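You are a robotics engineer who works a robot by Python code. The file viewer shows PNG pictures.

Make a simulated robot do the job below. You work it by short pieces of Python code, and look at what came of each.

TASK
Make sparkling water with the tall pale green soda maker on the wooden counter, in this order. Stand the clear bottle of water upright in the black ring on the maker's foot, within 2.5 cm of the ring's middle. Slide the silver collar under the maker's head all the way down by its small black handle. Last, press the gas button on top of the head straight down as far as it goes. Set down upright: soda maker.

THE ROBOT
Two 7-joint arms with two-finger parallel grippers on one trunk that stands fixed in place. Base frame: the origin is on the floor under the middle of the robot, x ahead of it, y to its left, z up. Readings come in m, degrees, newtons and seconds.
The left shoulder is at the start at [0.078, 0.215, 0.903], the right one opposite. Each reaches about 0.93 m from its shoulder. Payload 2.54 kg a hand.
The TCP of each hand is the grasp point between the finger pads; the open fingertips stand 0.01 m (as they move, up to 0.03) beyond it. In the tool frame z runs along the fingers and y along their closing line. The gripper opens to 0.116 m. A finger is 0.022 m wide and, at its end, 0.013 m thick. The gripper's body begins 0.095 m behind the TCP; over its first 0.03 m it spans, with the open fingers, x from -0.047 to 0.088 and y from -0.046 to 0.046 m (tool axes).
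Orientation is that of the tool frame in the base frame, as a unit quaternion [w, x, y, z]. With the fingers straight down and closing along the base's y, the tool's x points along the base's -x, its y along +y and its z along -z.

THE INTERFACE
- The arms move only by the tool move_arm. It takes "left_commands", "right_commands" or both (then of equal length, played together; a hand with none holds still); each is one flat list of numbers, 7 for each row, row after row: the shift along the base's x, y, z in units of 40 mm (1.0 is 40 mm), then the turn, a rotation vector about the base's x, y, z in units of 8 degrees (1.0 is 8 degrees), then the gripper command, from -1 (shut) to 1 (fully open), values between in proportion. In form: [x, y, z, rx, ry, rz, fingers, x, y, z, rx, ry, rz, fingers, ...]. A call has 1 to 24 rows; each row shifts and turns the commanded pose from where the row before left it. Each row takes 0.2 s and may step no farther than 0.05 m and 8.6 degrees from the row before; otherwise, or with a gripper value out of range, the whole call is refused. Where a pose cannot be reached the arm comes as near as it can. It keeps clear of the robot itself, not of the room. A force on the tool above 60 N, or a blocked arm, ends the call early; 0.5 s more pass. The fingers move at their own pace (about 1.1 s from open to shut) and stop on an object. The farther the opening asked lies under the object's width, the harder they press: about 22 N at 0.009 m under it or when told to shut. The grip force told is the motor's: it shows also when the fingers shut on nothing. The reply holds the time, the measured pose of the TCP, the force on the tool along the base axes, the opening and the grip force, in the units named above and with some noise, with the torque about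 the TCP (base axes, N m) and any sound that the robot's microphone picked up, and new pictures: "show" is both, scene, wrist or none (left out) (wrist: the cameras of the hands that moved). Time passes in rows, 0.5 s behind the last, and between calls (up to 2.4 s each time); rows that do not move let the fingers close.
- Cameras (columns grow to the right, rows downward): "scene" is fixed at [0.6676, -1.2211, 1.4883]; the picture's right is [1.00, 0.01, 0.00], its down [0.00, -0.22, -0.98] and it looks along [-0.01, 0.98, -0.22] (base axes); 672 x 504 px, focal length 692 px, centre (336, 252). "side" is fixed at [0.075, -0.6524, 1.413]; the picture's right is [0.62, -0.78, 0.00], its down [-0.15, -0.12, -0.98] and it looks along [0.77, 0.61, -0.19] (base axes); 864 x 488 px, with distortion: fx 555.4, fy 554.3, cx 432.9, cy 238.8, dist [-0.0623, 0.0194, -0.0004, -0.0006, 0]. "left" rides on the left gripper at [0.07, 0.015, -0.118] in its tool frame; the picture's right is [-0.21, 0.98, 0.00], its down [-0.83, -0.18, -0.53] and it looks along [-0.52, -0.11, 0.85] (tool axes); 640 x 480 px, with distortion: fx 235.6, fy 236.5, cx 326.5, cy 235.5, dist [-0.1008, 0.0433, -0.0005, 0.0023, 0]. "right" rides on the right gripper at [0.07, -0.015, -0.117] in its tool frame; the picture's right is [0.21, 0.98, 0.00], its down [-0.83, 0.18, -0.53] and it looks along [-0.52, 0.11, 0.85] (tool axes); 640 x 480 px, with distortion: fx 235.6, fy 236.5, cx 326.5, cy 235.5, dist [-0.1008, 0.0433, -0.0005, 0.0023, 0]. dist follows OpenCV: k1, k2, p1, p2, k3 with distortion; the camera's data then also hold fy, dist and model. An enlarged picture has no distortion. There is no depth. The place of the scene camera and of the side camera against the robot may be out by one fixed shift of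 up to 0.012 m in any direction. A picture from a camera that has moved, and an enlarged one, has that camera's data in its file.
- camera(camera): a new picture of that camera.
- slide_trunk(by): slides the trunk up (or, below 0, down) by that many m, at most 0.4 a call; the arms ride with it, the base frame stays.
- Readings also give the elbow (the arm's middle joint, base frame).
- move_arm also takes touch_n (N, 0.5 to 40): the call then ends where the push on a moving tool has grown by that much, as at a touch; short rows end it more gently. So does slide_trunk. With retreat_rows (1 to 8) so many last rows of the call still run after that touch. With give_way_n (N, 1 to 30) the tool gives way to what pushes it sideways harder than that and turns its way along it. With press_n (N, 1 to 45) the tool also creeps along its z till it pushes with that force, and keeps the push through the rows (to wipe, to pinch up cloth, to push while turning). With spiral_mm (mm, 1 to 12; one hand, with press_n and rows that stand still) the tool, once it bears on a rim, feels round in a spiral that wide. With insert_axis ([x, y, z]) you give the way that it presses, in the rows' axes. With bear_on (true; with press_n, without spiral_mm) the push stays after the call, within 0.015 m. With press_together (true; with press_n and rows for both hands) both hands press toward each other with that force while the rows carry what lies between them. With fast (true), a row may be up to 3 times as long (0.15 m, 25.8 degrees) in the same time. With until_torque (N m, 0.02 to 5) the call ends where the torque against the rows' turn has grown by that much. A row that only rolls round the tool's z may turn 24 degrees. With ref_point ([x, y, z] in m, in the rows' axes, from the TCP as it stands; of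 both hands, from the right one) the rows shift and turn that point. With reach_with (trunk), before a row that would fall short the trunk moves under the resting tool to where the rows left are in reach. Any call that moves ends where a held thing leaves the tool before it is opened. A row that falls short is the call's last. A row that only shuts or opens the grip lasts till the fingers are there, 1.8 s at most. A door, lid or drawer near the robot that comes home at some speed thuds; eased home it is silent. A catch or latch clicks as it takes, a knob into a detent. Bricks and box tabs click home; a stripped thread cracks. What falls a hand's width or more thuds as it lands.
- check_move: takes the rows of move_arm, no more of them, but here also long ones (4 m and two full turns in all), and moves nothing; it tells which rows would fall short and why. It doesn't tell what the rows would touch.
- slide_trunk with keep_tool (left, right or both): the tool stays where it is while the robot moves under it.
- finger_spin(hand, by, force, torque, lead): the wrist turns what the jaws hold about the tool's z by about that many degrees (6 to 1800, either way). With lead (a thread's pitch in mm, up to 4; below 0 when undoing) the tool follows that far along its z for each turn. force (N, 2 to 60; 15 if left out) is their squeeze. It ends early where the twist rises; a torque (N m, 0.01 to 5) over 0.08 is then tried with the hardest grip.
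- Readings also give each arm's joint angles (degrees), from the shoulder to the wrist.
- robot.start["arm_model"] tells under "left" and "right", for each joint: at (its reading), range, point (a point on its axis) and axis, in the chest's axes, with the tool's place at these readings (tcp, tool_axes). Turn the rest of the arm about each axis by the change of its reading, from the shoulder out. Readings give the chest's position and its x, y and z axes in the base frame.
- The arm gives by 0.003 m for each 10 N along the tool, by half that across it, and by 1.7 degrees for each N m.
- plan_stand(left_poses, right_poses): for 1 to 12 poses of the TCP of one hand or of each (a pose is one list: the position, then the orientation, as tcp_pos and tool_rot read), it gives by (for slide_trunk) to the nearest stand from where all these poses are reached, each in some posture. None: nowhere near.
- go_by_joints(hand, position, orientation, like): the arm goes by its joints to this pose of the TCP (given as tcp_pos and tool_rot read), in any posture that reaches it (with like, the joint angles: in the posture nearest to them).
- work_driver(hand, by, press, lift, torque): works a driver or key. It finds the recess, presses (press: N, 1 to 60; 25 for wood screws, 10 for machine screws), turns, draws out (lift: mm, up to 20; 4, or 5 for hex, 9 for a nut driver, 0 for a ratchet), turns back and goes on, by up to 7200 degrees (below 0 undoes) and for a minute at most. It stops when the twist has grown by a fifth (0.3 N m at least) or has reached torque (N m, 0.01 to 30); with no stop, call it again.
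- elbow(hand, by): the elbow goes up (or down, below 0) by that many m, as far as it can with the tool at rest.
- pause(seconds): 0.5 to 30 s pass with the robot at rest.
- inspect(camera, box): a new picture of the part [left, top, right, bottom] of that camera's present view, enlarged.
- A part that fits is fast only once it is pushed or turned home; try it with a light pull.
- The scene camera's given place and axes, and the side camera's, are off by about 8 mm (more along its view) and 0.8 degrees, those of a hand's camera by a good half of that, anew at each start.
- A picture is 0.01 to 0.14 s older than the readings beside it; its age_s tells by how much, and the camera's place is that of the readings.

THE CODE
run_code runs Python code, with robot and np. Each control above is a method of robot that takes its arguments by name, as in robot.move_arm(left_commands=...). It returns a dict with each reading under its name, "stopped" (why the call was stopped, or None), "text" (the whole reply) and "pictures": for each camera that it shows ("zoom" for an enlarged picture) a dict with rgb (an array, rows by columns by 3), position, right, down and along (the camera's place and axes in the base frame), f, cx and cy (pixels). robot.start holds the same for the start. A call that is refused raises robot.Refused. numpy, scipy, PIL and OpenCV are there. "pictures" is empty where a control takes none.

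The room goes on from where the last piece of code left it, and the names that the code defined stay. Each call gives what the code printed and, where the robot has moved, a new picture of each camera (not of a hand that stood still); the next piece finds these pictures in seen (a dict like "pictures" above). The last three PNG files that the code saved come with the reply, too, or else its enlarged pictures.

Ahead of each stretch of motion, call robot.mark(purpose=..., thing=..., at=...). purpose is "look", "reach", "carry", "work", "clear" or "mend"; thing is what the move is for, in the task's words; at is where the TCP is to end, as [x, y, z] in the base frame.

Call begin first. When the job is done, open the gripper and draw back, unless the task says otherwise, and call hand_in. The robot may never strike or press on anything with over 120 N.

Request:
begin()

```text
The code runs in /workdir/runs/start0.
clock: 0.0
left_tcp_pos: [0.4662, 0.2153, 1.1449]
left_tool_rot: [0.001, 0.001, 1.0, -0.002]
left_ft_force: [0.4, 0.2, -0.7]
left_wrist_torque: [-0.02, 0.03, 0.0]
left_finger_gap: 0.116
left_gripper_force: 0.1
left_joint angles: [163.8, 19.9, -141.4, 60.9, 151.8, -115.2, 22.7]
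left_elbow: [0.1862, 0.3224, 1.2205]
right_tcp_pos: [0.3549, -0.2141, 1.1258]
right_tool_rot: [-0.001, 0.0, 1.0, 0.0]
right_ft_force: [0.2, 0.8, -0.4]
right_wrist_torque: [0.0, 0.02, 0.04]
right_finger_gap: 0.1159
right_gripper_force: 0.1
right_joint angles: [-4.6, 146.3, 47.8, 85.3, 151.6, -114.9, 38.9]
right_elbow: [0.1157, -0.397, 1.2013]
trunk travel left (down, up): [-0.14, 0.149]
chest position: [0.0479, 0.0007, 0.9038]
chest axes: [[1.0, 0.0, 0.0], [0.0, 1.0, 0.0], [0.0, 0.0, 1.0]]
at 0 s; pictures: scene, right, left, side
```

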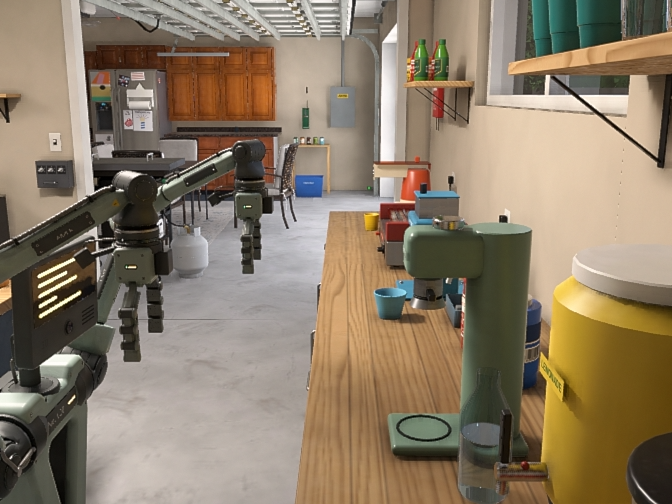

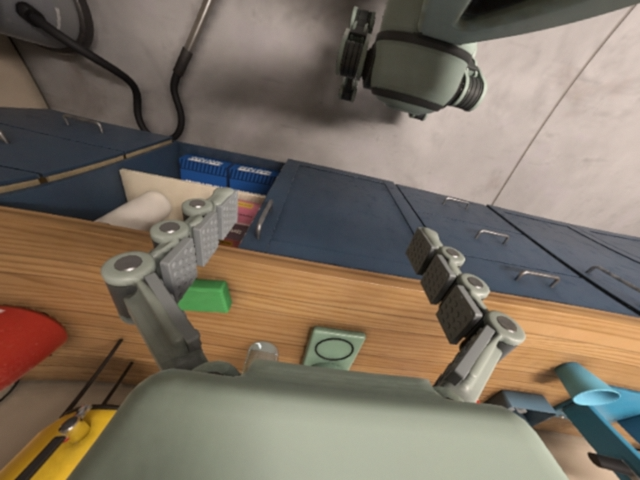

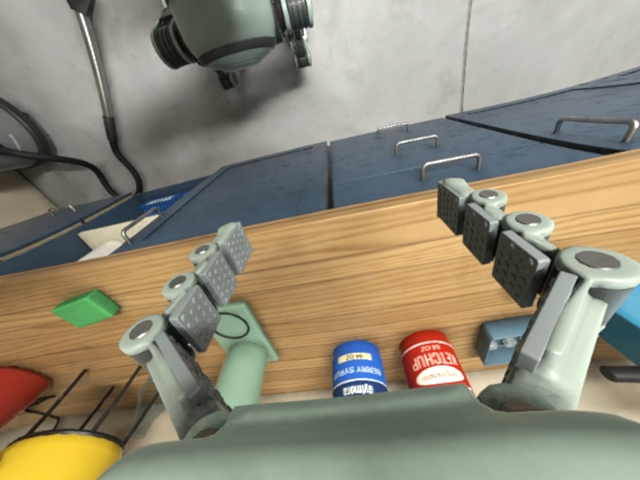

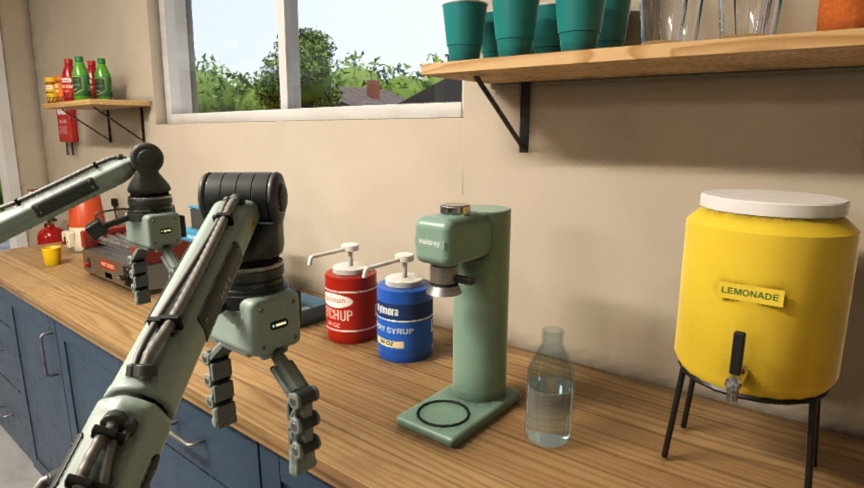

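```python
from PIL import Image
import json
print(robot.start.keys())
for k,p in robot.start['pictures'].items():
    print(k,{a:(b if a!='rgb' else b.shape) for a,b in p.items()})
print(json.dumps(robot.start['arm_model'],default=lambda o:o.tolist() if hasattr(o,'tolist') else str(o)))
z1=robot.inspect(camera='side',box=[380,180,600,470])
z2=robot.inspect(camera='scene',box=[370,195,570,504])
for z in (z1,z2):
    print({a:(b if a!='rgb' else b.shape) for a,b in z['pictures']['zoom'].items()})
```

```text
dict_keys(['stopped', 'text', 'clock', 'left_tcp_pos', 'left_tool_rot', 'left_ft_force', 'left_wrist_torque', 'left_finger_gap', 'left_gripper_force', 'left_joint angles', 'left_elbow', 'right_tcp_pos', 'right_tool_rot', 'right_ft_force', 'right_wrist_torque', 'right_finger_gap', 'right_gripper_force', 'right_joint angles', 'right_elbow', 'trunk travel left (down, up)', 'chest position', 'chest axes', 'pictures', 'arm_model'])
scene {'position': array([ 0.6676, -1.2211,  1.4883]), 'right': array([1.    , 0.0096, 0.    ]), 'down': array([ 0.0021, -0.219 , -0.9757]), 'along': array([-0.0094,  0.9757, -0.219 ]), 'f': 692.4, 'cx': 336.0, 'cy': 252.0, 'age_s': 0.059, 'rgb': (504, 672, 3)}
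right {'position': array([ 0.286 , -0.2318,  1.2427]), 'right': array([-2.141e-01,  9.768e-01,  1.000e-04]), 'down': array([0.8258, 0.1809, 0.5341]), 'along': array([ 0.5217,  0.1145, -0.8454]), 'f': 235.6, 'cx': 326.5, 'cy': 235.5, 'fy': 236.5, 'dist': array([-0.1008,  0.0433, -0.0005,  0.0023,  0.    ]), 'model': 'radial', 'age_s': 0.049, 'rgb': (480, 640, 3)}
left {'position': array([0.397 , 0.231 , 1.2624]), 'right': array([ 0.2131,  0.977 , -0.0022]), 'down': array([ 0.8271, -0.1793,  0.5328]), 'along': array([ 0.5202, -0.1154, -0.8462]), 'f': 235.6, 'cx': 326.5, 'cy': 235.5, 'fy': 236.5, 'dist': array([-0.1008,  0.0433, -0.0005,  0.0023,  0.    ]), 'model': 'radial', 'age_s': 0.037, 'rgb': (480, 640, 3)}
side {'position': array([ 0.075 , -0.6524,  1.413 ]), 'right': array([ 0.6233, -0.782 ,  0.    ]), 'down': array([-0.1516, -0.1209, -0.981 ]), 'along': array([ 0.7671,  0.6115, -0.1939]), 'f': 555.4, 'cx': 432.9, 'cy': 238.8, 'fy': 554.3, 'dist': array([-0.0623,  0.0194, -0.0004, -0.0006,  0.    ]), 'model': 'radial', 'age_s': 0.053, 'rgb': (488, 864, 3)}
{"left": {"at": [163.76, 19.91, -141.37, 60.94, 151.83, -115.17, 22.66], "range": [[-66.0, 170.0], [-23.0, 147.0], [-147.0, 147.0], [2.0, 144.0], [-164.0, 164.0], [-115.0, 115.0], [-172.0, 172.0]], "point": [[0.03, 0.1506, 0.0], [0.03, 0.215, 0.0], [0.0576, 0.2508, 0.0948], [0.1382, 0.3225, 0.3157], [0.2258, 0.2963, 0.3779], [0.4189, 0.2159, 0.4764], [0.4189, 0.2157, 0.4214]], "axis": [[0.0, -1.0, 0.0], [-0.9601, 0.0, 0.2796], [-0.2629, -0.3406, -0.9027], [0.525, 0.7345, -0.43], [-0.8353, 0.3476, -0.426], [-0.3856, -0.9227, 0.0032], [0.0005, 0.0032, 1.0]], "slides": [false, false, false, false, false, false, false], "tcp": [0.4188, 0.2152, 0.2414], "tool_axes": [[-1.0, 0.0003, 0.0005], [0.0003, 1.0, -0.0032], [-0.0005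, -0.0032, -1.0]]}, "right": {"at": [-4.63, 146.32, 47.8, 85.32, 151.62, -114.91, 38.93], "range": [[-66.0, 170.0], [-23.0, 147.0], [-147.0, 147.0], [2.0, 144.0], [-164.0, 164.0], [-115.0, 115.0], [-172.0, 172.0]], "point": [[0.03, -0.1506, 0.0], [0.03, -0.215, 0.0], [0.0371, -0.2732, 0.0871], [0.0676, -0.3968, 0.2974], [0.1445, -0.3469, 0.3593], [0.3077, -0.2153, 0.4568], [0.3078, -0.2153, 0.4018]], "axis": [[0.0, -1.0, 0.0], [-0.9967, 0.0, 0.0807], [0.0671, -0.5545, 0.8295], [-0.7084, 0.559, 0.431], [0.7058, 0.5691, 0.4218], [0.6277, -0.7784, 0.0], [0.0006, 0.0005, -1.0]], "slides": [false, false, false, false, false, false, false], "tcp": [0.3079, -0.2152, 0.2218], "tool_axes": [[-1.0, 0.0008, -0.0006], [0.0008, 1.0, 0.0005], [0.0006, 0.0005, -1.0]]}}
{'position': array([ 0.075 , -0.6524,  1.413 ]), 'right': array([ 0.6233, -0.782 ,  0.    ]), 'down': array([-0.1516, -0.1209, -0.981 ]), 'along': array([ 0.7671,  0.6115, -0.1939]), 'f': 916.4, 'cx': 335.7, 'cy': 97.7, 'age_s': 0.053, 'rgb': (486, 864, 3)}
{'position': array([ 0.6676, -1.2211,  1.4883]), 'right': array([1.    , 0.0096, 0.    ]), 'down': array([ 0.0021, -0.219 , -0.9757]), 'along': array([-0.0094,  0.9757, -0.219 ]), 'f': 1129.3, 'cx': 124.0, 'cy': 93.0, 'age_s': 0.059, 'rgb': (504, 672, 3)}
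at 0 s; pictures: 002_zoom.png, 003_zoom.png
```

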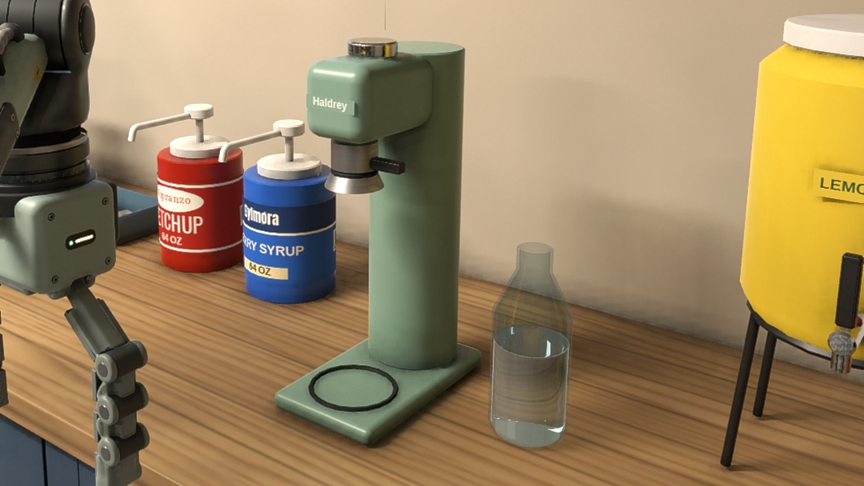

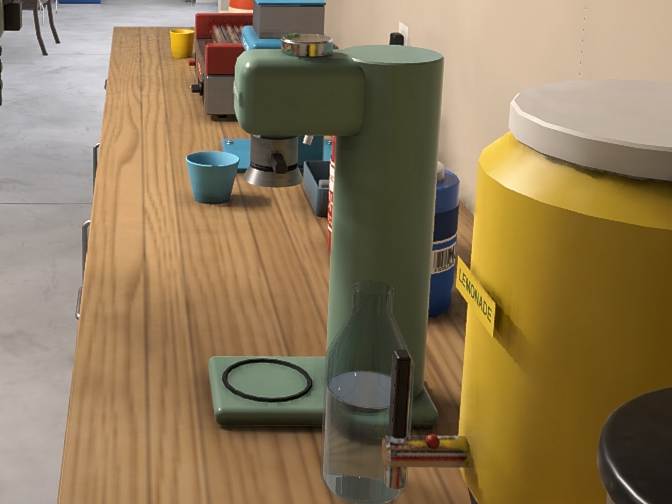

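```python
Z={}
Z['side1']=z1['pictures']['zoom'];Z['scene1']=z2['pictures']['zoom']
Z['side_head']=robot.inspect(camera='side',box=[390,195,534,310])['pictures']['zoom']
Z['scene_head']=robot.inspect(camera='scene',box=[395,205,545,320])['pictures']['zoom']
Z['side_foot']=robot.inspect(camera='side',box=[385,315,605,460])['pictures']['zoom']
for k in Z: print(k,Z[k]['f'],Z[k]['cx'],Z[k]['cy'])
```

```text
side1 916.4 335.7 97.7
scene1 1129.3 124.0 93.0
side_head 2337.8 308.6 185.0
scene_head 3034.4 -251.3 206.0
side_foot 1816.8 224.8 -250.4
at 0 s; pictures: 004_zoom.png, 005_zoom.png, 006_zoom.png
```

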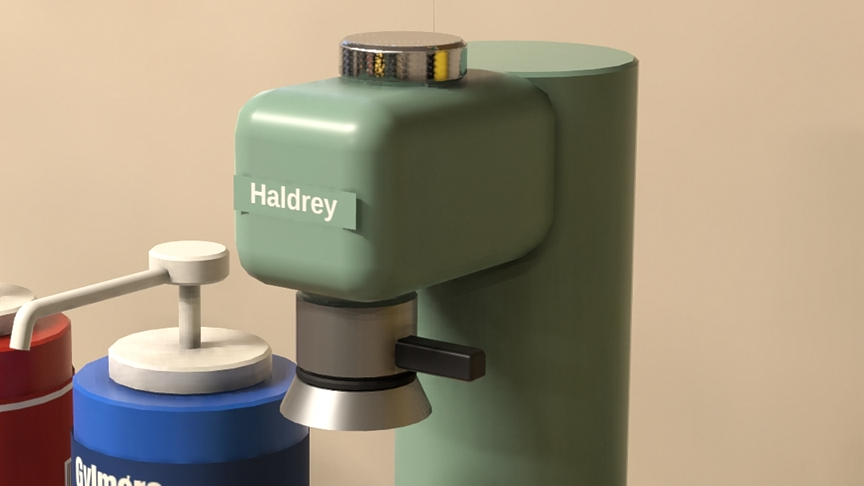

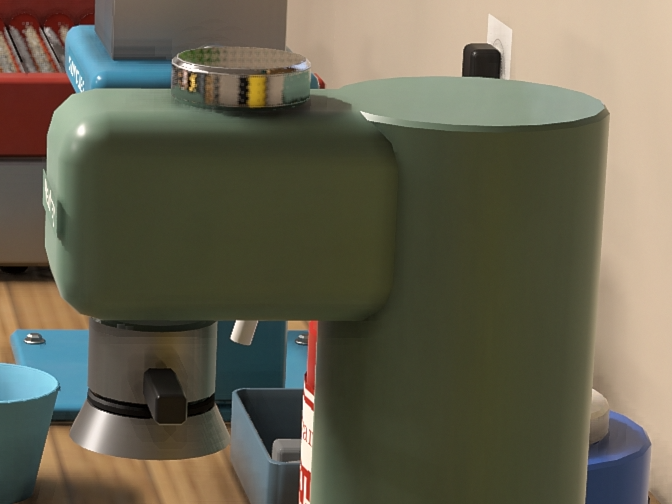

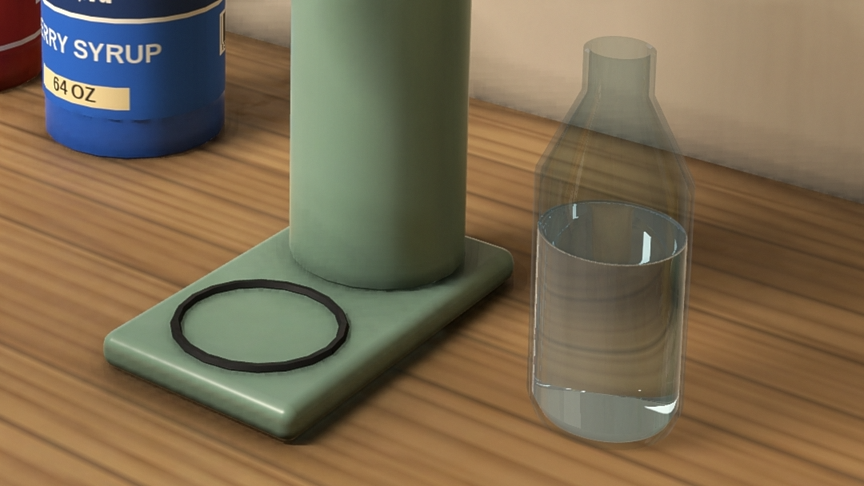

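```python
Z['scene_foot']=robot.inspect(camera='scene',box=[370,360,562,504])['pictures']['zoom']
Z['right_foot']=robot.inspect(camera='right',box=[230,290,390,410])['pictures']['zoom']
Z['left_foot']=robot.inspect(camera='left',box=[170,280,330,420])['pictures']['zoom']
for k in Z: print(k,Z[k]['f'],Z[k]['cx'],Z[k]['cy'])
```

```text
side1 916.4 335.7 97.7
scene1 1129.3 124.0 93.0
side_head 2337.8 308.6 185.0
scene_head 3034.4 -251.3 206.0
side_foot 1816.8 224.8 -250.4
scene_foot 2423.3 -119.0 -378.0
right_foot 873.2 387.3 -202.7
left_foot 745.4 579.7 -140.9
at 0 s; pictures: 007_zoom.png, 008_zoom.png, 009_zoom.png
```

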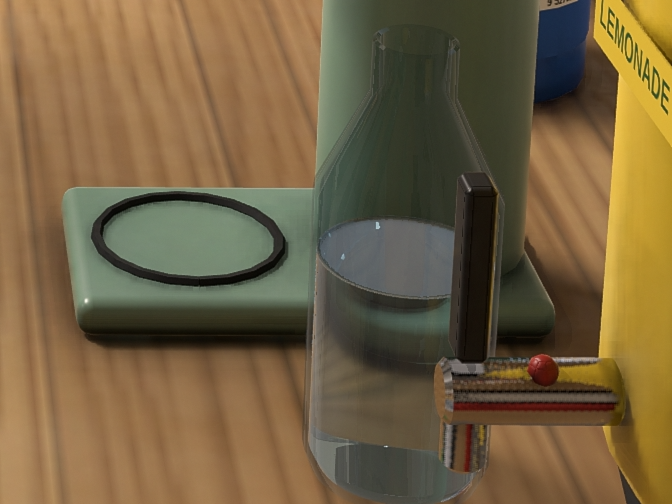

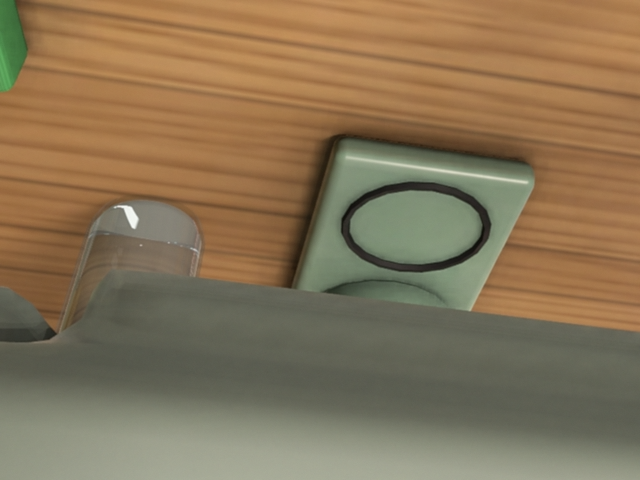

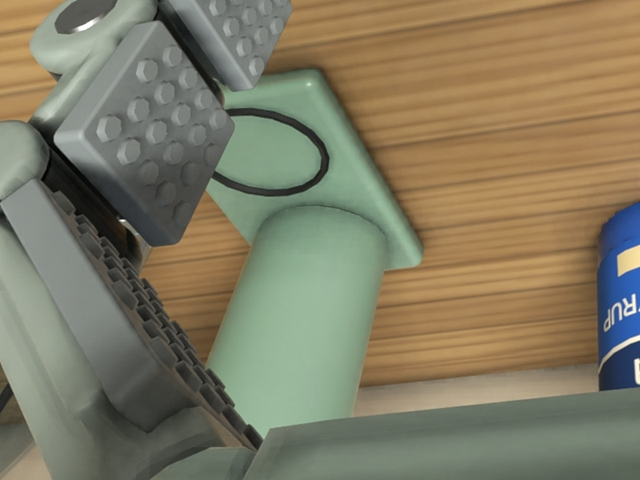

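```python
import cv2
from scipy.spatial.transform import Rotation as Rot
def ray(c,uv):
    u,v=uv
    if c.get('dist') is not None:
        K=np.array([[c['f'],0,c['cx']],[0,c.get('fy',c['f']),c['cy']],[0,0,1]])
        x,y=cv2.undistortPointsIter(np.array([[[u,v]]],float),K,np.array(c['dist']),None,None,(3,100,1e-9))[0,0]
    else:
        x=(u-c['cx'])/c['f'];y=(v-c['cy'])/c['f']
    d=x*np.array(c['right'])+y*np.array(c['down'])+np.array(c['along'])
    return np.array(c['position']),d/np.linalg.norm(d)
def proj(c,P):
    P=np.atleast_2d(P)-np.array(c['position'])
    x=P@c['right']/(P@c['along']);y=P@c['down']/(P@c['along'])
    if c.get('dist') is not None:
        k1,k2,p1,p2,k3=c['dist'];r2=x*x+y*y;s=1+k1*r2+k2*r2*r2+k3*r2**3
        x,y=x*s+2*p1*x*y+p2*(r2+2*x*x),y*s+p1*(r2+2*y*y)+2*p2*x*y
    return np.stack([x*c['f']+c['cx'],y*c.get('fy',c['f'])+c['cy']],1)
def tri(obs):
    A=np.zeros((3,3));b=np.zeros(3);R=[]
    for c,uv in obs:
        o,d=ray(c,uv);M=np.eye(3)-np.outer(d,d);A+=M;b+=M@o;R.append((o,M))
    P=np.linalg.solve(A,b)
    return P.round(4),[round(float(np.linalg.norm(M@(P-o))),4) for o,M in R]
def onz(c,uv,z):
    o,d=ray(c,uv);return (o+d*(z-o[2])/d[2]).round(4)
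print('ring',tri([(Z['side_foot'],(259,326)),(Z['scene_foot'],(189,238))]))
print('ring3',tri([(Z['side_foot'],(259,326)),(Z['scene_foot'],(189,238)),(Z['right_foot'],(416,227)),(Z['left_foot'],(258,152))]))
print('ringLR',tri([(Z['right_foot'],(416,227)),(Z['left_foot'],(258,152))]))
print('button',tri([(Z['side_head'],(403,40)),(Z['scene_head'],(242,59))]))
print('mouth',tri([(Z['side_foot'],(620,47)),(Z['scene_foot'],(416,40))]))
print('water',tri([(Z['side_foot'],(613,233)),(Z['scene_foot'],(407,258))]))
print('handle tip',tri([(Z['side_head'],(478,364)),(Z['scene_head'],(172,410))]))
print('handle root top',tri([(Z['side_head'],(404,339)),(Z['scene_head'],(158,369))]))
print('collar bottom',tri([(Z['side_head'],(355,410)),(Z['scene_head'],(150,436))]))
print('col top',tri([(Z['side_head'],(527,58)),(Z['scene_head'],(474,102))]))
print('foot corner near right',tri([(Z['side_foot'],(285,412)),(Z['scene_foot'],(84,302)),(Z['right_foot'],(344,148))]))
print('foot corner near left',tri([(Z['side_foot'],(108,340)),(Z['scene_foot'],(68,192)),(Z['right_foot'],(530,178)),(Z['left_foot'],(312,80))]))
```

```text
ring (array([ 0.8118, -0.0885,  0.9089]), [0.0049, 0.0049])
ring3 (array([ 0.8071, -0.0977,  0.9144]), [0.0064, 0.0062, 0.0014, 0.0027])
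ringLR (array([ 0.8059, -0.0992,  0.9154]), [0.0014, 0.0014])
button (array([ 0.8429, -0.0893,  1.2885]), [0.003, 0.003])
mouth (array([ 0.8828, -0.2637,  1.0902]), [0.0034, 0.0034])
water (array([ 0.8834, -0.2638,  0.9896]), [0.0042, 0.0042])
handle tip (array([ 0.8123, -0.1495,  1.1683]), [0.003, 0.003])
handle root top (array([ 0.8113, -0.114 ,  1.1733]), [0.0036, 0.0036])
collar bottom (array([ 0.8122, -0.0886,  1.1389]), [0.0038, 0.0038])
col top (array([ 0.9304, -0.0926,  1.2722]), [0.0035, 0.0035])
foot corner near right (array([ 0.7514, -0.1543,  0.9072]), [0.0029, 0.0069, 0.0047])
foot corner near left (array([ 0.7514, -0.0356,  0.9079]), [0.0053, 0.0063, 0.0028, 0.001])
at 0 s; pictures: none, as the robot has not moved
```

```python
S=robot.start['pictures']
zc=0.892
print('counter edge',[onz(S['scene'],uv,zc) for uv in [(298,500),(329,212)]],onz(S['right'],(400,272),zc),onz(S['left'],(330,210),zc))
print('green',[onz(S['right'],uv,zc+0.02) for uv in [(182,310),(230,308),(226,282),(190,280)]],[onz(S['left'],uv,zc+0.02) for uv in [(54,311),(95,290),(120,308),(80,326)]])
print('tap',tri([(Z['side1'],(843,345)),(Z['scene1'],(393,452))]),'lever top',tri([(Z['side1'],(852,256)),(Z['scene1'],(402,352))]))
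print('jar lid',tri([(S['side'],(775,198)),(S['scene'],(672,265))]))
print('bottle foot',onz(Z['side_foot'],(605,405),zc),onz(Z['right_foot'],(145,235),zc))
AM=robot.start['arm_model']
def fk(hand,q,chest,full=False):
    m=AM[hand];T=np.eye(4);pts=[]
    for i in range(7):
        p=np.array(m['point'][i]);a=np.array(m['axis'][i]);a=a/np.linalg.norm(a)
        pts.append((T@np.r_[p,1])[:3]+chest)
        R=Rot.from_rotvec(a*np.radians(q[i]-m['at'][i])).as_matrix()
        M=np.eye(4);M[:3,:3]=R;M[:3,3]=p-R@p;T=T@M
    P=(T@np.r_[m['tcp'],1])[:3]+chest
    R=T[:3,:3]@np.array(m['tool_axes']).T
    return (P,R,pts) if full else (P,R)
def toolR(yaw,pitch,roll):
    # roll 0: camera below; pitch = degrees below horizontal
    R0=np.array([[0,0,-1],[0,1,0],[1,0,0]],float).T
    return Rot.from_euler('z',yaw,degrees=True).as_matrix()@Rot.from_euler('y',pitch,degrees=True).as_matrix()@R0@Rot.from_euler('z',roll,degrees=True).as_matrix()
def quat(R):
    x,y,z,w=Rot.from_matrix(R).as_quat();return [w,x,y,z]
def q2R(q): return Rot.from_quat([q[1],q[2],q[3],q[0]]).as_matrix()
print(toolR(0,90,0).round(2))
for name,P,o in [('bottle',(0.88,-0.27,0.99),(0,15,0)),('bottleUp',(0.88,-0.27,0.99),(0,10,180)),('ring',(0.807,-0.097,1.02),(10,15,0)),('ringUp',(0.807,-0.097,1.02),(10,10,180)),('handle',(0.80,-0.15,1.168),(20,0,90)),('handle',(0.80,-0.15,1.168),(20,0,-90))]+[('btn',(0.83,-0.095,1.31),(10,p,r)) for p in (20,30,40,50) for r in (0,90,180)]:
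    r=robot.plan_stand(right_poses=[list(P)+quat(toolR(*o))])
    print(name,o,r['text'][:200].replace('\n',' | '))
```

```text
counter edge [array([ 0.601 , -0.2805,  0.892 ]), array([0.5956, 2.4024, 0.892 ])] [ 0.5544 -0.0245  0.892 ] [0.5749 0.1976 0.892 ]
green [array([ 0.7464, -0.456 ,  0.912 ]), array([ 0.712 , -0.3491,  0.912 ]), array([ 0.6363, -0.3556,  0.912 ]), array([ 0.6484, -0.4274,  0.912 ])] [array([ 0.6817, -0.4965,  0.912 ]), array([ 0.6429, -0.3532,  0.912 ]), array([ 0.7064, -0.3389,  0.912 ]), array([ 0.7438, -0.486 ,  0.912 ])]
tap (array([ 0.837 , -0.547 ,  1.0909]), [0.0042, 0.0042]) lever top (array([ 0.8396, -0.5461,  1.1622]), [0.0037, 0.0037])
jar lid (array([ 0.994 , -0.5517,  1.3221]), [0.0034, 0.0034])
bottle foot [ 0.8766 -0.2679  0.892 ] [ 0.8901 -0.2718  0.892 ]
[[-1.  0.  0.]
 [ 0.  1.  0.]
 [-0.  0. -1.]]
bottle (0, 15, 0) by: 0.1
bottleUp (0, 10, 180) by: 0.1
ring (10, 15, 0) by: 0.0
ringUp (10, 10, 180) by: 0.0
handle (20, 0, 90) by: 0.1
handle (20, 0, -90) by: 0.1
btn (10, 20, 0) by: None
btn (10, 20, 90) by: None
btn (10, 20, 180) by: None
btn (10, 30, 0) by: None
btn (10, 30, 90) by: None
btn (10, 30, 180) by: None
btn (10, 40, 0) by: None
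btn (10, 40, 90) by: None
btn (10, 40, 180) by: None
btn (10, 50, 0) by: None
btn (10, 50, 90) by: None
btn (10, 50, 180) by: None
at 0 s; pictures: scene, side
```

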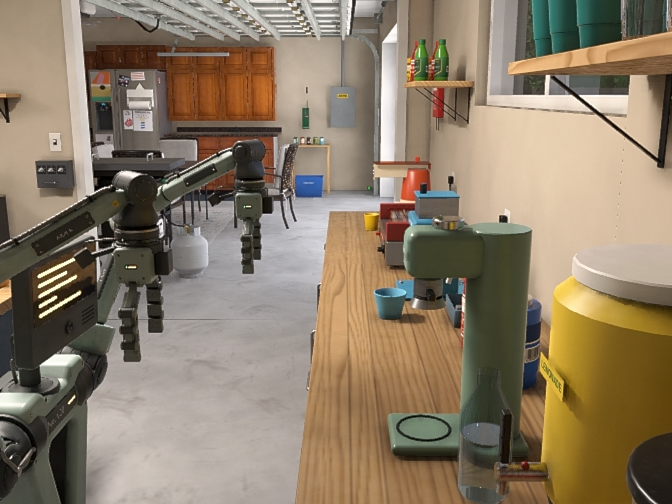

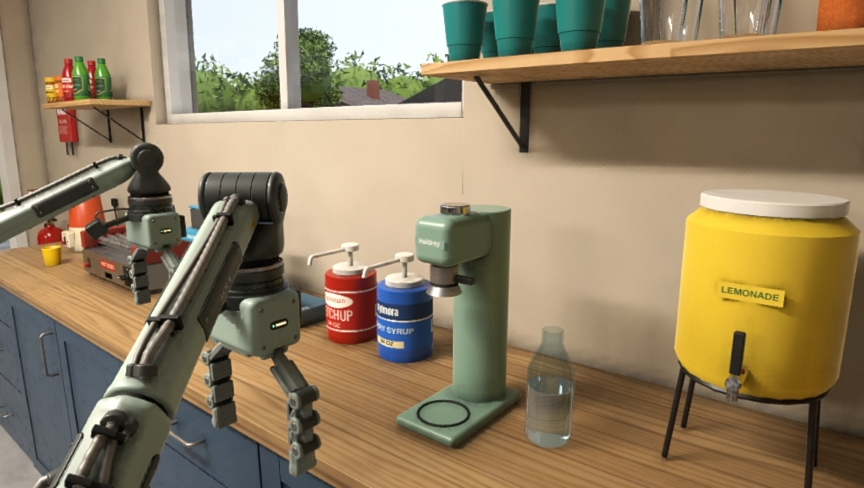

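```python
for hand in ('right','left'):
  for x in (0.80,0.82,0.835):
    out=[]
    for p in (-10,0,5,10,15,20,25):
        P=(x,-0.095,1.31)
        yaw=10 if hand=='right' else -22
        r=robot.plan_stand(**{hand+'_poses':[list(P)+quat(toolR(yaw,p,0))]})
        out.append((p,r.get('by')))
    print(hand,x,out)
sh=np.array([0.078,-0.215,0.903+0.149])
for p in (0,10,20,30):
    R=toolR(10,p,0);W=np.array([0.83,-0.095,1.31])-0.235*R[:,2];print(p,np.linalg.norm(W-sh))
from scipy.optimize import least_squares
def ik(hand,P,R,chest,q0,w=0.002):
    rg=np.array(AM[hand]['range'],float)
    def f(q):
        p,r=fk(hand,q,chest)
        return np.r_[(p-P),0.2*Rot.from_matrix(r@R.T).as_rotvec(),w*np.radians(q-q0)]
    s=least_squares(f,np.clip(q0,rg[:,0]+.01,rg[:,1]-.01),bounds=(rg[:,0],rg[:,1]))
    return s.x,np.linalg.norm(s.fun[:6])
q0=np.array(robot.start['right_joint angles'],float)
ch=np.array([0.0479,0.0007,0.9038+0.145])
for p in (0,10,20,25,30):
    q,e=ik('right',np.array([0.83,-0.095,1.31]),toolR(10,p,0),ch,q0);print(p,q.round(),round(e,4),fk('right',q,ch,True)[2][3].round(3))
```

```text
right 0.8 [(-10, 0.1), (0, 0.1), (5, 0.1), (10, 0.1), (15, 0.1), (20, 0.1), (25, None)]
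right 0.82 [(-10, 0.1), (0, 0.1), (5, 0.1), (10, 0.1), (15, 0.1), (20, None), (25, None)]
right 0.835 [(-10, 0.1), (0, 0.1), (5, 0.1), (10, 0.1), (15, 0.1), (20, None), (25, None)]
left 0.8 [(-10, 0.1), (0, 0.1), (5, 0.1), (10, 0.1), (15, None), (20, None), (25, None)]
left 0.82 [(-10, 0.1), (0, 0.1), (5, None), (10, None), (15, None), (20, None), (25, None)]
left 0.835 [(-10, 0.1), (0, None), (5, None), (10, None), (15, None), (20, None), (25, None)]
0 0.5863691589391025
10 0.6085409846812475
20 0.6378746003101038
30 0.6726094732572176
0 [-64. 147.  90.  77.  41. -36.  62.] 0.0286 [ 0.352 -0.388  1.181]
10 [-62. 147.  90.  75.  57. -40.  49.] 0.041 [ 0.346 -0.388  1.193]
20 [-60. 147.  90.  73.  69. -44.  40.] 0.0572 [ 0.341 -0.388  1.202]
25 [-59. 147.  90.  72.  74. -46.  37.] 0.0664 [ 0.339 -0.388  1.205]
30 [-58. 147.  90.  71.  78. -48.  34.] 0.0761 [ 0.337 -0.388  1.208]
at 0 s; pictures: scene, side
```

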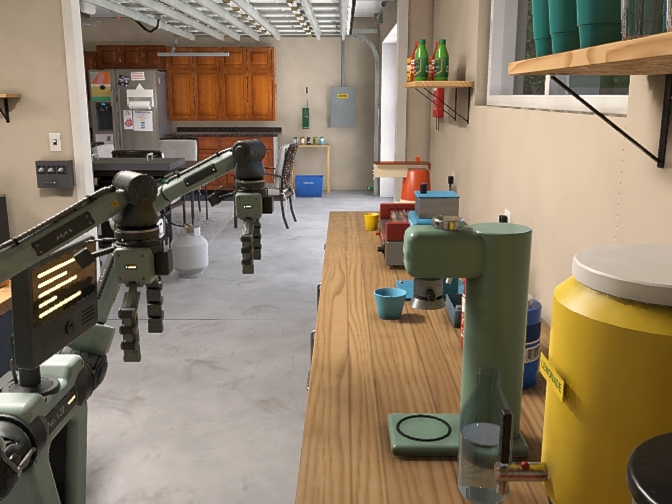

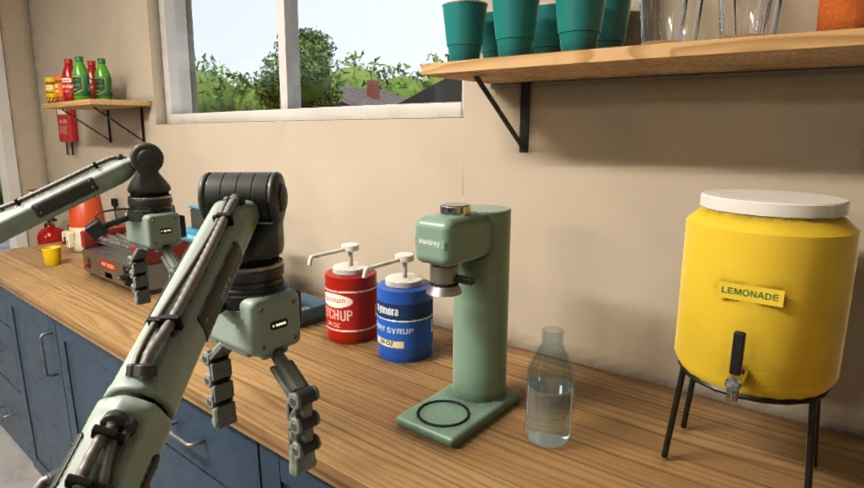

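```python
rng=np.random.default_rng(0)
rg=np.array(AM['right']['range'],float)
def sols(P,R,n=40):
    out=[]
    for i in range(n):
        q,e=ik('right',np.array(P),R,ch,rng.uniform(rg[:,0],rg[:,1]),w=1e-4)
        if e<0.001: out.append(q)
    return sorted(out,key=lambda q:(q[1]>90,q[4]>0,q[2]))
for name,P,o in [('pre',(0.70,-0.27,1.05),(0,20,0)),('btn',(0.825,-0.095,1.31),(10,20,0))]:
    print(name)
    for q in sols(P,toolR(*o)):
        print(q.round(),fk('right',q,ch,True)[2][3].round(2))
```

```text
pre
[ 114.   62. -106.  113. -141.   53. -108.] [ 0.24 -0.52  1.12]
[ 113.   62. -104.  113. -141.   53. -108.] [ 0.24 -0.52  1.12]
[  90.   62.  -76.  113. -142.   60. -119.] [ 0.26 -0.52  1.05]
[  66.   56.  -46.  113. -146.   68. -131.] [ 0.27 -0.5   0.98]
[  48.   34.  -16.  113. -156.   81. -155.] [ 0.31 -0.41  0.87]
[ 54. -23.  28. 113. -12. -88. -33.] [ 0.35 -0.09  0.87]
[ 146.   49. -147.  113.   36.  -39.   97.] [ 0.23 -0.47  1.24]
[ 132.   58. -127.  113.   39.  -47.   82.] [ 0.23 -0.5   1.17]
[104.  63. -92. 113.  39. -56.  67.] [ 0.25 -0.52  1.09]
[ 98.  63. -86. 113.  38. -58.  65.] [ 0.25 -0.52  1.08]
[ 89.  62. -76. 113.  38. -60.  61.] [ 0.26 -0.52  1.05]
[ 81.  61. -65. 113.  37. -63.  57.] [ 0.26 -0.51  1.03]
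[ 80.  61. -64. 113.  37. -63.  57.] [ 0.26 -0.51  1.02]
[ 72.  58. -53. 113.  36. -66.  52.] [ 0.27 -0.5   1.  ]
[ 47.  30. -12. 113.  22. -83.  21.] [ 0.31 -0.39  0.86]
[ 45.  13.   1. 113.  12. -88.   5.] [ 0.33 -0.29  0.82]
[ 46.   1.   9. 113.   4. -90.  -8.] [ 0.34 -0.22  0.82]
[ -52.  121.   57.  113. -141.   48. -100.] [ 0.24 -0.51  1.16]
[-25. 146.  15. 113.  25. -30. 123.] [ 0.22 -0.4   1.31]
[-46. 123.  49. 113.  39. -46.  84.] [ 0.23 -0.5   1.18]
[-66. 118.  75. 113.  39. -53.  72.] [ 0.24 -0.52  1.12]
[-66. 118.  75. 113.  39. -53.  72.] [ 0.24 -0.52  1.12]
btn
[ 144.    8. -146.   53.  -47.   31. -157.] [ 0.29 -0.25  1.32]
[ 142.   11. -136.   53.  -60.   34. -152.] [ 0.3  -0.27  1.31]
[ 136.   15. -122.   53.  -76.   41. -148.] [ 0.32 -0.29  1.29]
[ 128.   18. -102.   53.  -95.   49. -147.] [ 0.35 -0.31  1.25]
[ 97. -12.   8.  53.  -5. -79.  -4.] [ 0.42 -0.14  1.11]
[ 97. -13.  10.  53.  -7. -79.  -5.] [ 0.42 -0.14  1.11]
[ 98. -16.  16.  53. -12. -79.  -8.] [ 0.41 -0.12  1.11]
[101. -23.  33.  53. -26. -76. -16.] [ 0.4  -0.09  1.13]
[ 132.   17. -112.   53.   94.  -45.   33.] [ 0.33 -0.3   1.27]
[ 128.   18. -102.   53.   86.  -49.   33.] [ 0.35 -0.31  1.25]
[124.  19. -93.  53.  78. -53.  33.] [ 0.36 -0.31  1.24]
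[103.  10. -41.  53.  38. -73.  19.] [ 0.41 -0.26  1.14]
[102.   8. -36.  53.  34. -74.  17.] [ 0.42 -0.25  1.14]
[100.   5. -28.  53.  27. -76.  13.] [ 0.42 -0.23  1.12]
[ 99.   4. -25.  53.  25. -76.  12.] [ 0.42 -0.23  1.12]
[ 98.   0. -18.  53.  18. -78.   9.] [ 0.42 -0.21  1.12]
[ 97.  -2. -13.  53.  13. -79.   6.] [ 0.42 -0.2   1.11]
[ 97.  -2. -12.  53.  13. -79.   6.] [ 0.42 -0.2   1.11]
[ 97.  -7.  -3.  53.   5. -79.   1.] [ 0.42 -0.17  1.11]
[ 98. -18.  21.  53. 164.  78. 170.] [ 0.41 -0.11  1.12]
[101. -23.  34.  53. 154.  76. 164.] [ 0.4  -0.09  1.13]
[101. -23.  34.  53. 154.  76. 164.] [ 0.4  -0.09  1.13]
[145. -23. 147.  53.  68.  37. 147.] [ 0.28 -0.09  1.31]
at 0 s; pictures: none, as the robot has not moved
```

```python
for qt in ([132,58,-127,113,39,-47,82],[104,63,-92,113,39,-56,67]):
  qt=np.array(qt,float)
  for t in np.linspace(0,1,9):
    p,R,pts=fk('right',q0+(qt-q0)*t,ch,True);print(round(t,2),p.round(2),R[:,2].round(2),pts[3].round(2))
  print()
def rows(P0,R0,P1,R1,g,n=None,step=0.04,ang=7.5):
    d=np.array(P1)-np.array(P0);rv=Rot.from_matrix(R1@R0.T).as_rotvec(degrees=True)
    if n is None: n=max(1,int(np.ceil(max(np.linalg.norm(d)/step,np.linalg.norm(rv)/ang))))
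    return (list(d/n/0.04)+list(rv/n/8)+[g])*n
def chk(hand,way,dz):
    P=np.array(robot.start[hand+'_tcp_pos']);R=q2R(robot.start[hand+'_tool_rot']);c=[]
    for Pn,o in way:
        Pn=np.array(Pn)-[0,0,dz];Rn=toolR(*o);c+=rows(P,R,Pn,Rn,1,n=1);P,R=Pn,Rn
    print(robot.check_move(**{hand+'_commands':[float(v) for v in c]})['text'])
chk('right',[((0.72,-0.28,1.05),(0,18,0)),((0.88,-0.27,0.995),(0,18,0)),((0.88,-0.27,1.03),(0,18,0)),((0.807,-0.097,1.03),(25,18,0)),((0.71,-0.14,1.05),(25,18,0)),((0.72,-0.19,1.168),(25,0,90)),((0.80,-0.15,1.168),(25,0,90)),((0.80,-0.15,1.12),(25,0,90))],0.145)
chk('left',[((0.70,-0.03,1.36),(-22,12,0)),((0.825,-0.085,1.325),(-22,12,0)),((0.825,-0.085,1.29),(-22,12,0))],0.145)
```

```text
0.0 [ 0.36 -0.21  1.27] [ 0.  0. -1.] [ 0.12 -0.4   1.35]
0.12 [ 0.37 -0.37  1.26] [ 0.26  0.01 -0.97] [ 0.04 -0.45  1.3 ]
0.25 [ 0.38 -0.5   1.2 ] [ 0.4  -0.02 -0.91] [-0.   -0.5   1.23]
0.38 [ 0.4  -0.58  1.11] [ 0.48 -0.05 -0.88] [-0.01 -0.54  1.15]
0.5 [ 0.47 -0.59  1.03] [ 0.53 -0.07 -0.84] [ 0.03 -0.56  1.09]
0.62 [ 0.55 -0.54  0.98] [ 0.62 -0.09 -0.78] [ 0.09 -0.56  1.06]
0.75 [ 0.63 -0.45  0.99] [ 0.74 -0.11 -0.67] [ 0.16 -0.56  1.06]
0.88 [ 0.68 -0.35  1.02] [ 0.86 -0.08 -0.5 ] [ 0.21 -0.53  1.1 ]
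1.0 [ 0.7  -0.27  1.06] [ 0.94 -0.   -0.33] [ 0.23 -0.5   1.17]

0.0 [ 0.36 -0.21  1.27] [ 0.  0. -1.] [ 0.12 -0.4   1.35]
0.12 [ 0.38 -0.35  1.26] [ 0.23 -0.01 -0.97] [ 0.05 -0.45  1.31]
0.25 [ 0.39 -0.47  1.22] [ 0.37 -0.05 -0.93] [ 0.02 -0.5   1.25]
0.38 [ 0.41 -0.55  1.15] [ 0.45 -0.1  -0.89] [ 0.01 -0.53  1.18]
0.5 [ 0.45 -0.59  1.07] [ 0.51 -0.14 -0.85] [ 0.03 -0.55  1.12]
0.62 [ 0.52 -0.56  1.02] [ 0.59 -0.17 -0.79] [ 0.07 -0.56  1.07]
0.75 [ 0.6 -0.5  1. ] [ 0.71 -0.17 -0.68] [ 0.13 -0.56  1.05]
0.88 [ 0.67 -0.39  1.02] [ 0.84 -0.12 -0.52] [ 0.2  -0.54  1.05]
1.0 [ 0.7  -0.27  1.06] [ 0.94  0.01 -0.33] [ 0.25 -0.52  1.09]

right hand would fall short: row 8 (row 8: joint 1, 7 at its end (1 is at the shoulder); short by 0.037 m and 1.0 degrees; another posture of the arm reaches the last pose; with reach_with the robot looks for a place from which the rows are in reach)
every row is in reach
at 0 s; pictures: scene, side
```

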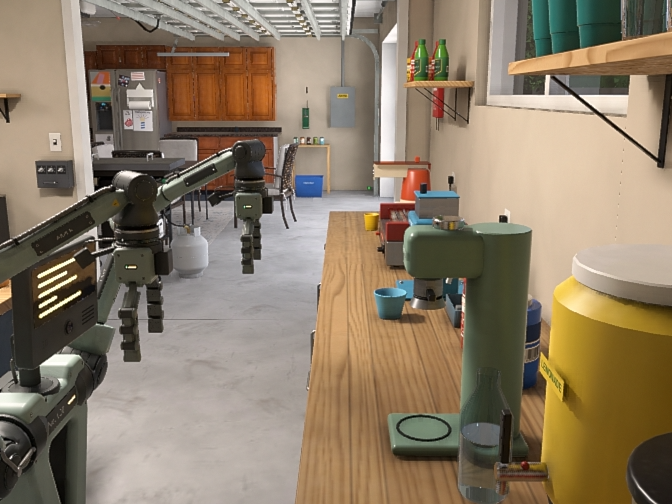

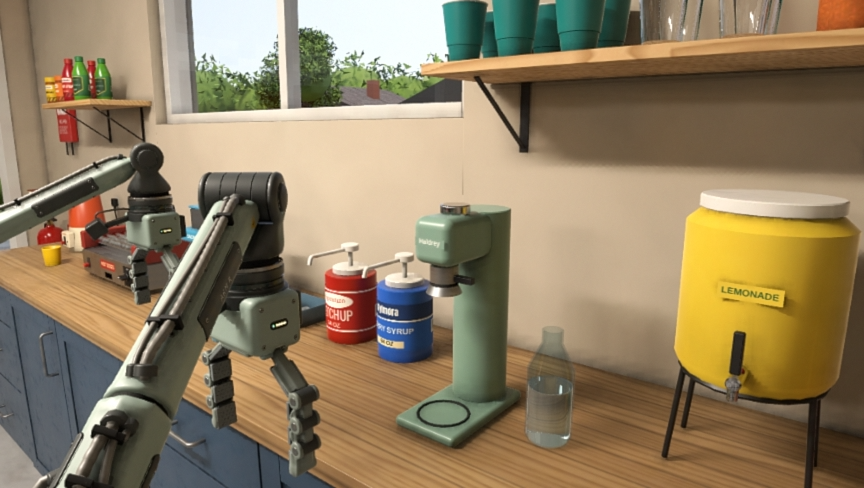

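```python
for dz in (0.0,0.07,0.145):
  for roll in (90,-90):
    print(dz,roll)
    chk('right',[((0.72,-0.29,1.05),(5,18,0)),((0.885,-0.27,0.995),(5,18,0)),((0.885,-0.27,1.03),(5,18,0)),((0.807,-0.097,1.03),(25,18,0)),((0.807,-0.097,1.01),(25,18,0)),((0.71,-0.14,1.05),(25,18,0)),((0.72,-0.19,1.168),(25,0,roll)),((0.80,-0.15,1.168),(25,0,roll)),((0.80,-0.15,1.10),(25,0,roll))],dz)
for p in (12,16,20):
    chk('left',[((0.70,-0.03,1.36),(-22,p,0)),((0.825,-0.085,1.325),(-22,p,0)),((0.825,-0.085,1.29),(-22,p,0))],0.145)
```

```text
0.0 90
every row is in reach
0.0 -90
every row is in reach
0.07 90
every row is in reach
0.07 -90
every row is in reach
0.145 90
right hand would fall short: row 9 (row 9: joint 1, 7 at its end (1 is at the shoulder); short by 0.058 m and 0.0 degrees; another posture of the arm reaches the last pose; with reach_with the robot looks for a place from which the rows are in reach)
0.145 -90
every row is in reach
every row is in reach
every row is in reach
every row is in reach
at 0 s; pictures: scene, side
```

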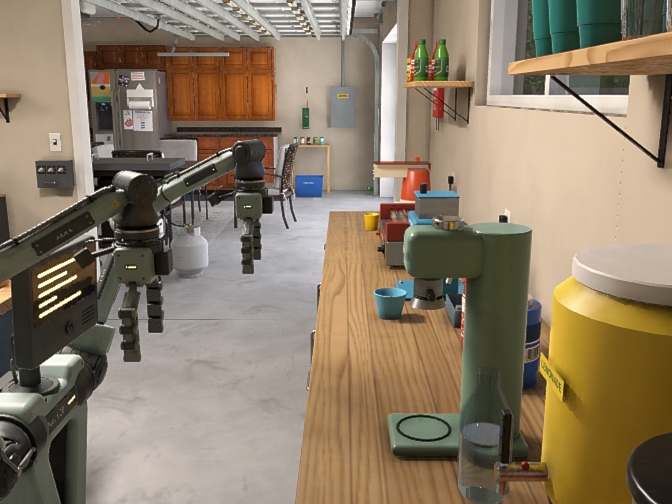

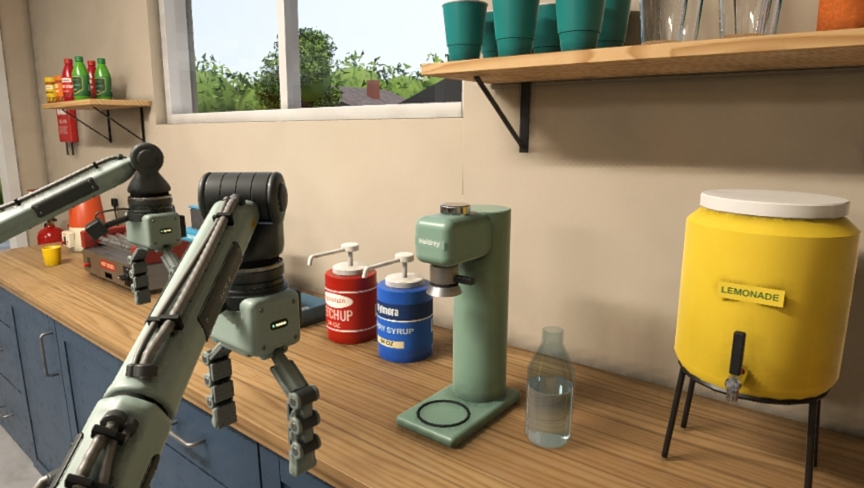

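```python
from scipy.interpolate import CubicSpline, PchipInterpolator
from scipy.spatial.transform import Slerp
last=dict(robot.start)
def pose(h): return np.array(last[h+'_tcp_pos'],float),q2R(last[h+'_tool_rot'])
def path(h,way,g,n=None,vmax=0.04,amax=7.5,ease=True,start=None):
    P0,R0=start if start is not None else pose(h)
    Ps=[P0]+[np.array(w[0],float) for w in way];Rs=[R0]+[toolR(*w[1]) for w in way]
    L=[max(np.linalg.norm(Ps[i+1]-Ps[i])/vmax,np.degrees(Rot.from_matrix(Rs[i+1]@Rs[i].T).magnitude())/amax,1e-3) for i in range(len(way))]
    s=np.r_[0,np.cumsum(L)]
    ip=PchipInterpolator(s,np.array(Ps)) if len(way)>1 else (lambda t:Ps[0]+np.outer(t/s[-1],Ps[1]-Ps[0]))
    sl=Slerp(s,Rot.from_matrix(np.array(Rs)))
    if n is None: n=int(np.ceil(s[-1]))+(2 if ease else 0)
    w=np.ones(n)
    if ease and n>=5: w[[0,-1]]=0.33;w[[1,-2]]=0.7
    t=np.clip(np.r_[0,np.cumsum(w)]/w.sum()*s[-1],0,s[-1])
    P=ip(t);R=sl(t);c=[]
    G=np.full(n,g,float) if np.isscalar(g) else np.interp(np.linspace(0,1,n),np.linspace(0,1,len(g)),g)
    for i in range(n):
        c+=list((P[i+1]-P[i])/0.04)+list((R[i+1]*R[i].inv()).as_rotvec(degrees=True)/8)+[G[i]]
    return [float(v) for v in c]
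def go(**k):
    global last
    r=robot.move_arm(**k);last={**last,**r};print(r['text']);return r
pre=(0.757,-0.281,1.028)
robot.mark(purpose='reach',thing='clear bottle of water',at=list(pre))
c=path('right',[(pre,(5,18,0))],1)
print(len(c)//7)
r=go(right_commands=c)
```

```text
13
clock: 3.1
left_tcp_pos: [0.4661, 0.2153, 1.145]
left_tool_rot: [0.001, 0.001, 1.0, -0.002]
left_ft_force: [-0.2, 0.4, -0.5]
left_wrist_torque: [-0.02, -0.02, -0.01]
left_finger_gap: 0.116
left_gripper_force: 0.1
left_joint angles: [163.8, 19.9, -141.3, 60.9, 151.8, -115.2, 22.7]
left_elbow: [0.1862, 0.3224, 1.2205]
right_tcp_pos: [0.7578, -0.2809, 1.0278]
right_tool_rot: [0.587, -0.035, 0.808, 0.025]
right_ft_force: [-0.2, 0.5, 0.7]
right_wrist_torque: [-0.02, 0.0, -0.05]
right_finger_gap: 0.1159
right_gripper_force: 0.1
right_joint angles: [-32.8, 135.2, 39.7, 92.8, 69.2, -27.5, 62.0]
right_elbow: [0.2277, -0.4539, 1.1112]
right joints allow a turn about the tool's z of: [120.0, -250.0]
trunk travel left (down, up): [-0.14, 0.149]
chest position: [0.0478, 0.0007, 0.9036]
chest axes: [[1.0, 0.0, 0.0001], [0.0, 1.0, 0.0], [-0.0001, 0.0, 1.0]]
at 3 s; pictures: scene, right, side
```

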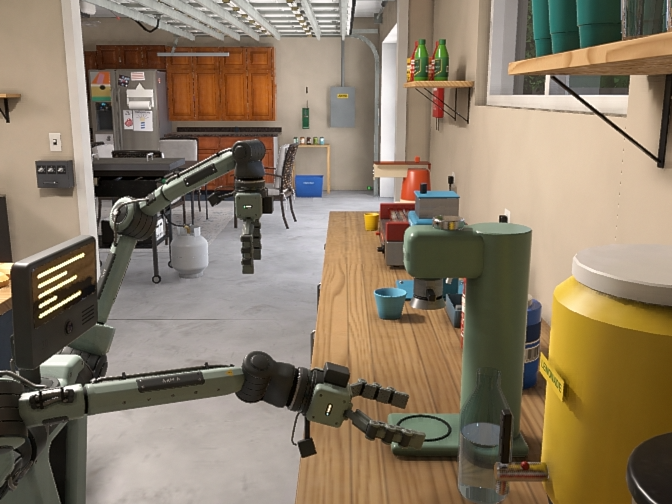

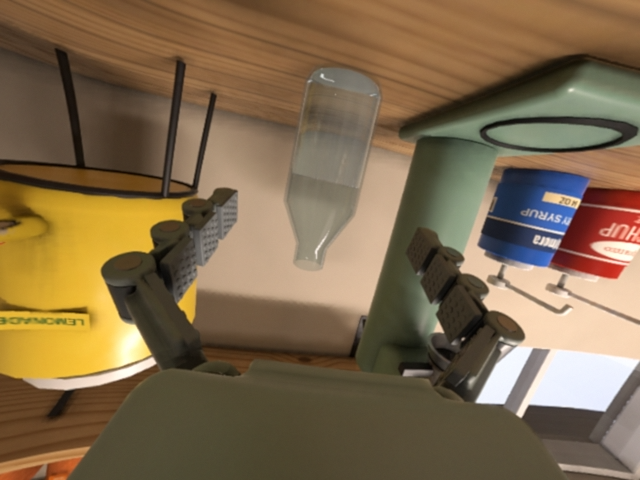

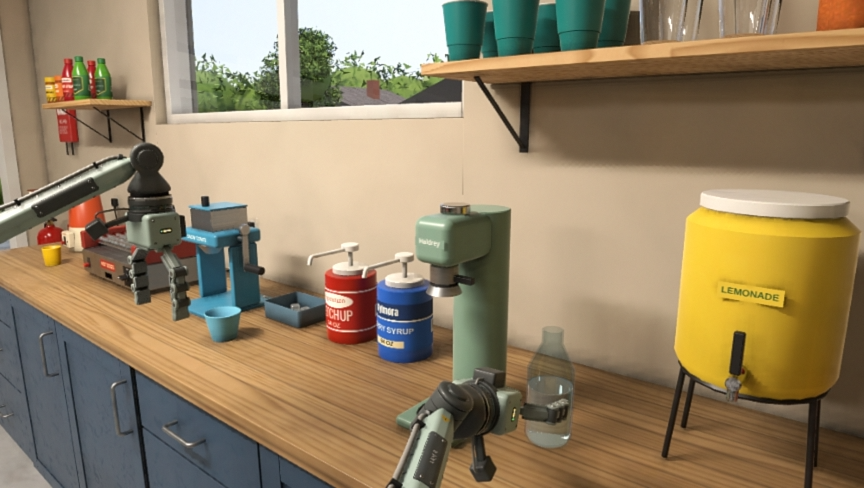

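```python
V1=dict(seen);pose1=pose('right')
Z['sc_hand']=robot.inspect(camera='scene',box=[280,350,450,478])['pictures']['zoom']
Z['si_hand']=robot.inspect(camera='side',box=[420,360,600,488])['pictures']['zoom']
Z['r_bottle']=robot.inspect(camera='right',box=[230,50,430,290])['pictures']['zoom']
```

```text
at 3 s; pictures: 087_zoom.png, 088_zoom.png, 089_zoom.png
```

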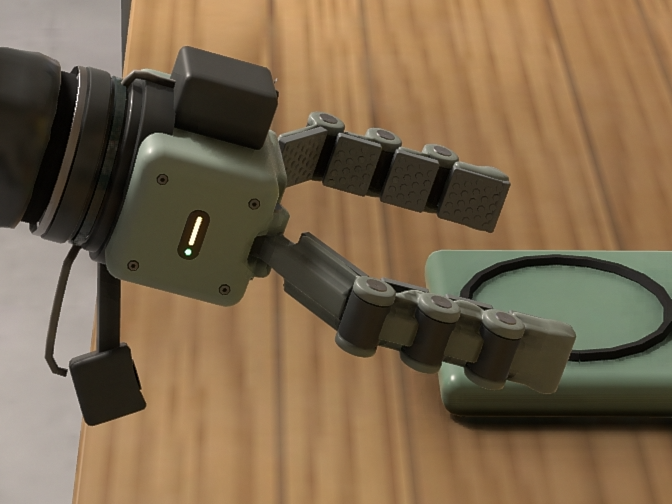

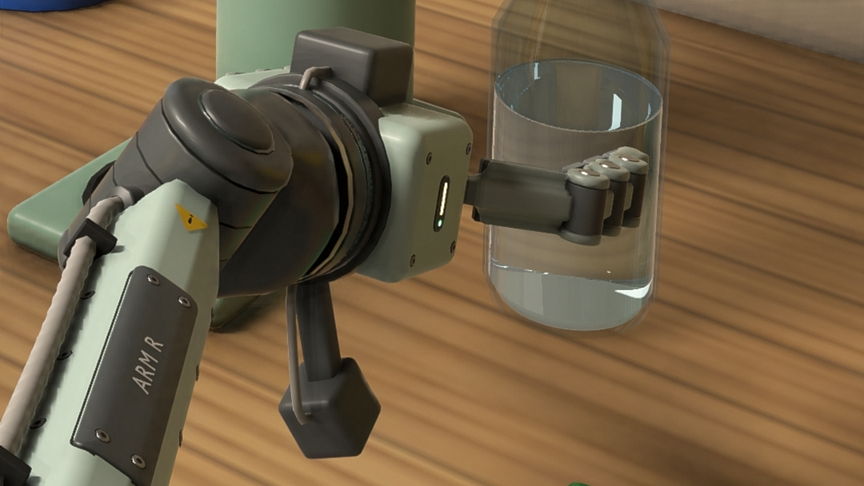

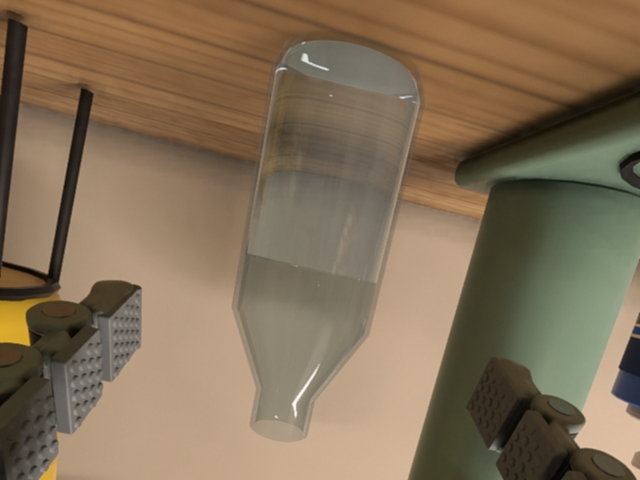

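```python
Z['r_ring']=robot.inspect(camera='right',box=[390,30,640,190])['pictures']['zoom']
Z['r_collar']=robot.inspect(camera='right',box=[380,300,520,405])['pictures']['zoom']
print(V1['right']['position'])
```

```text
[ 0.627  -0.3071  0.9977]
at 3 s; pictures: 090_zoom.png, 091_zoom.png
```

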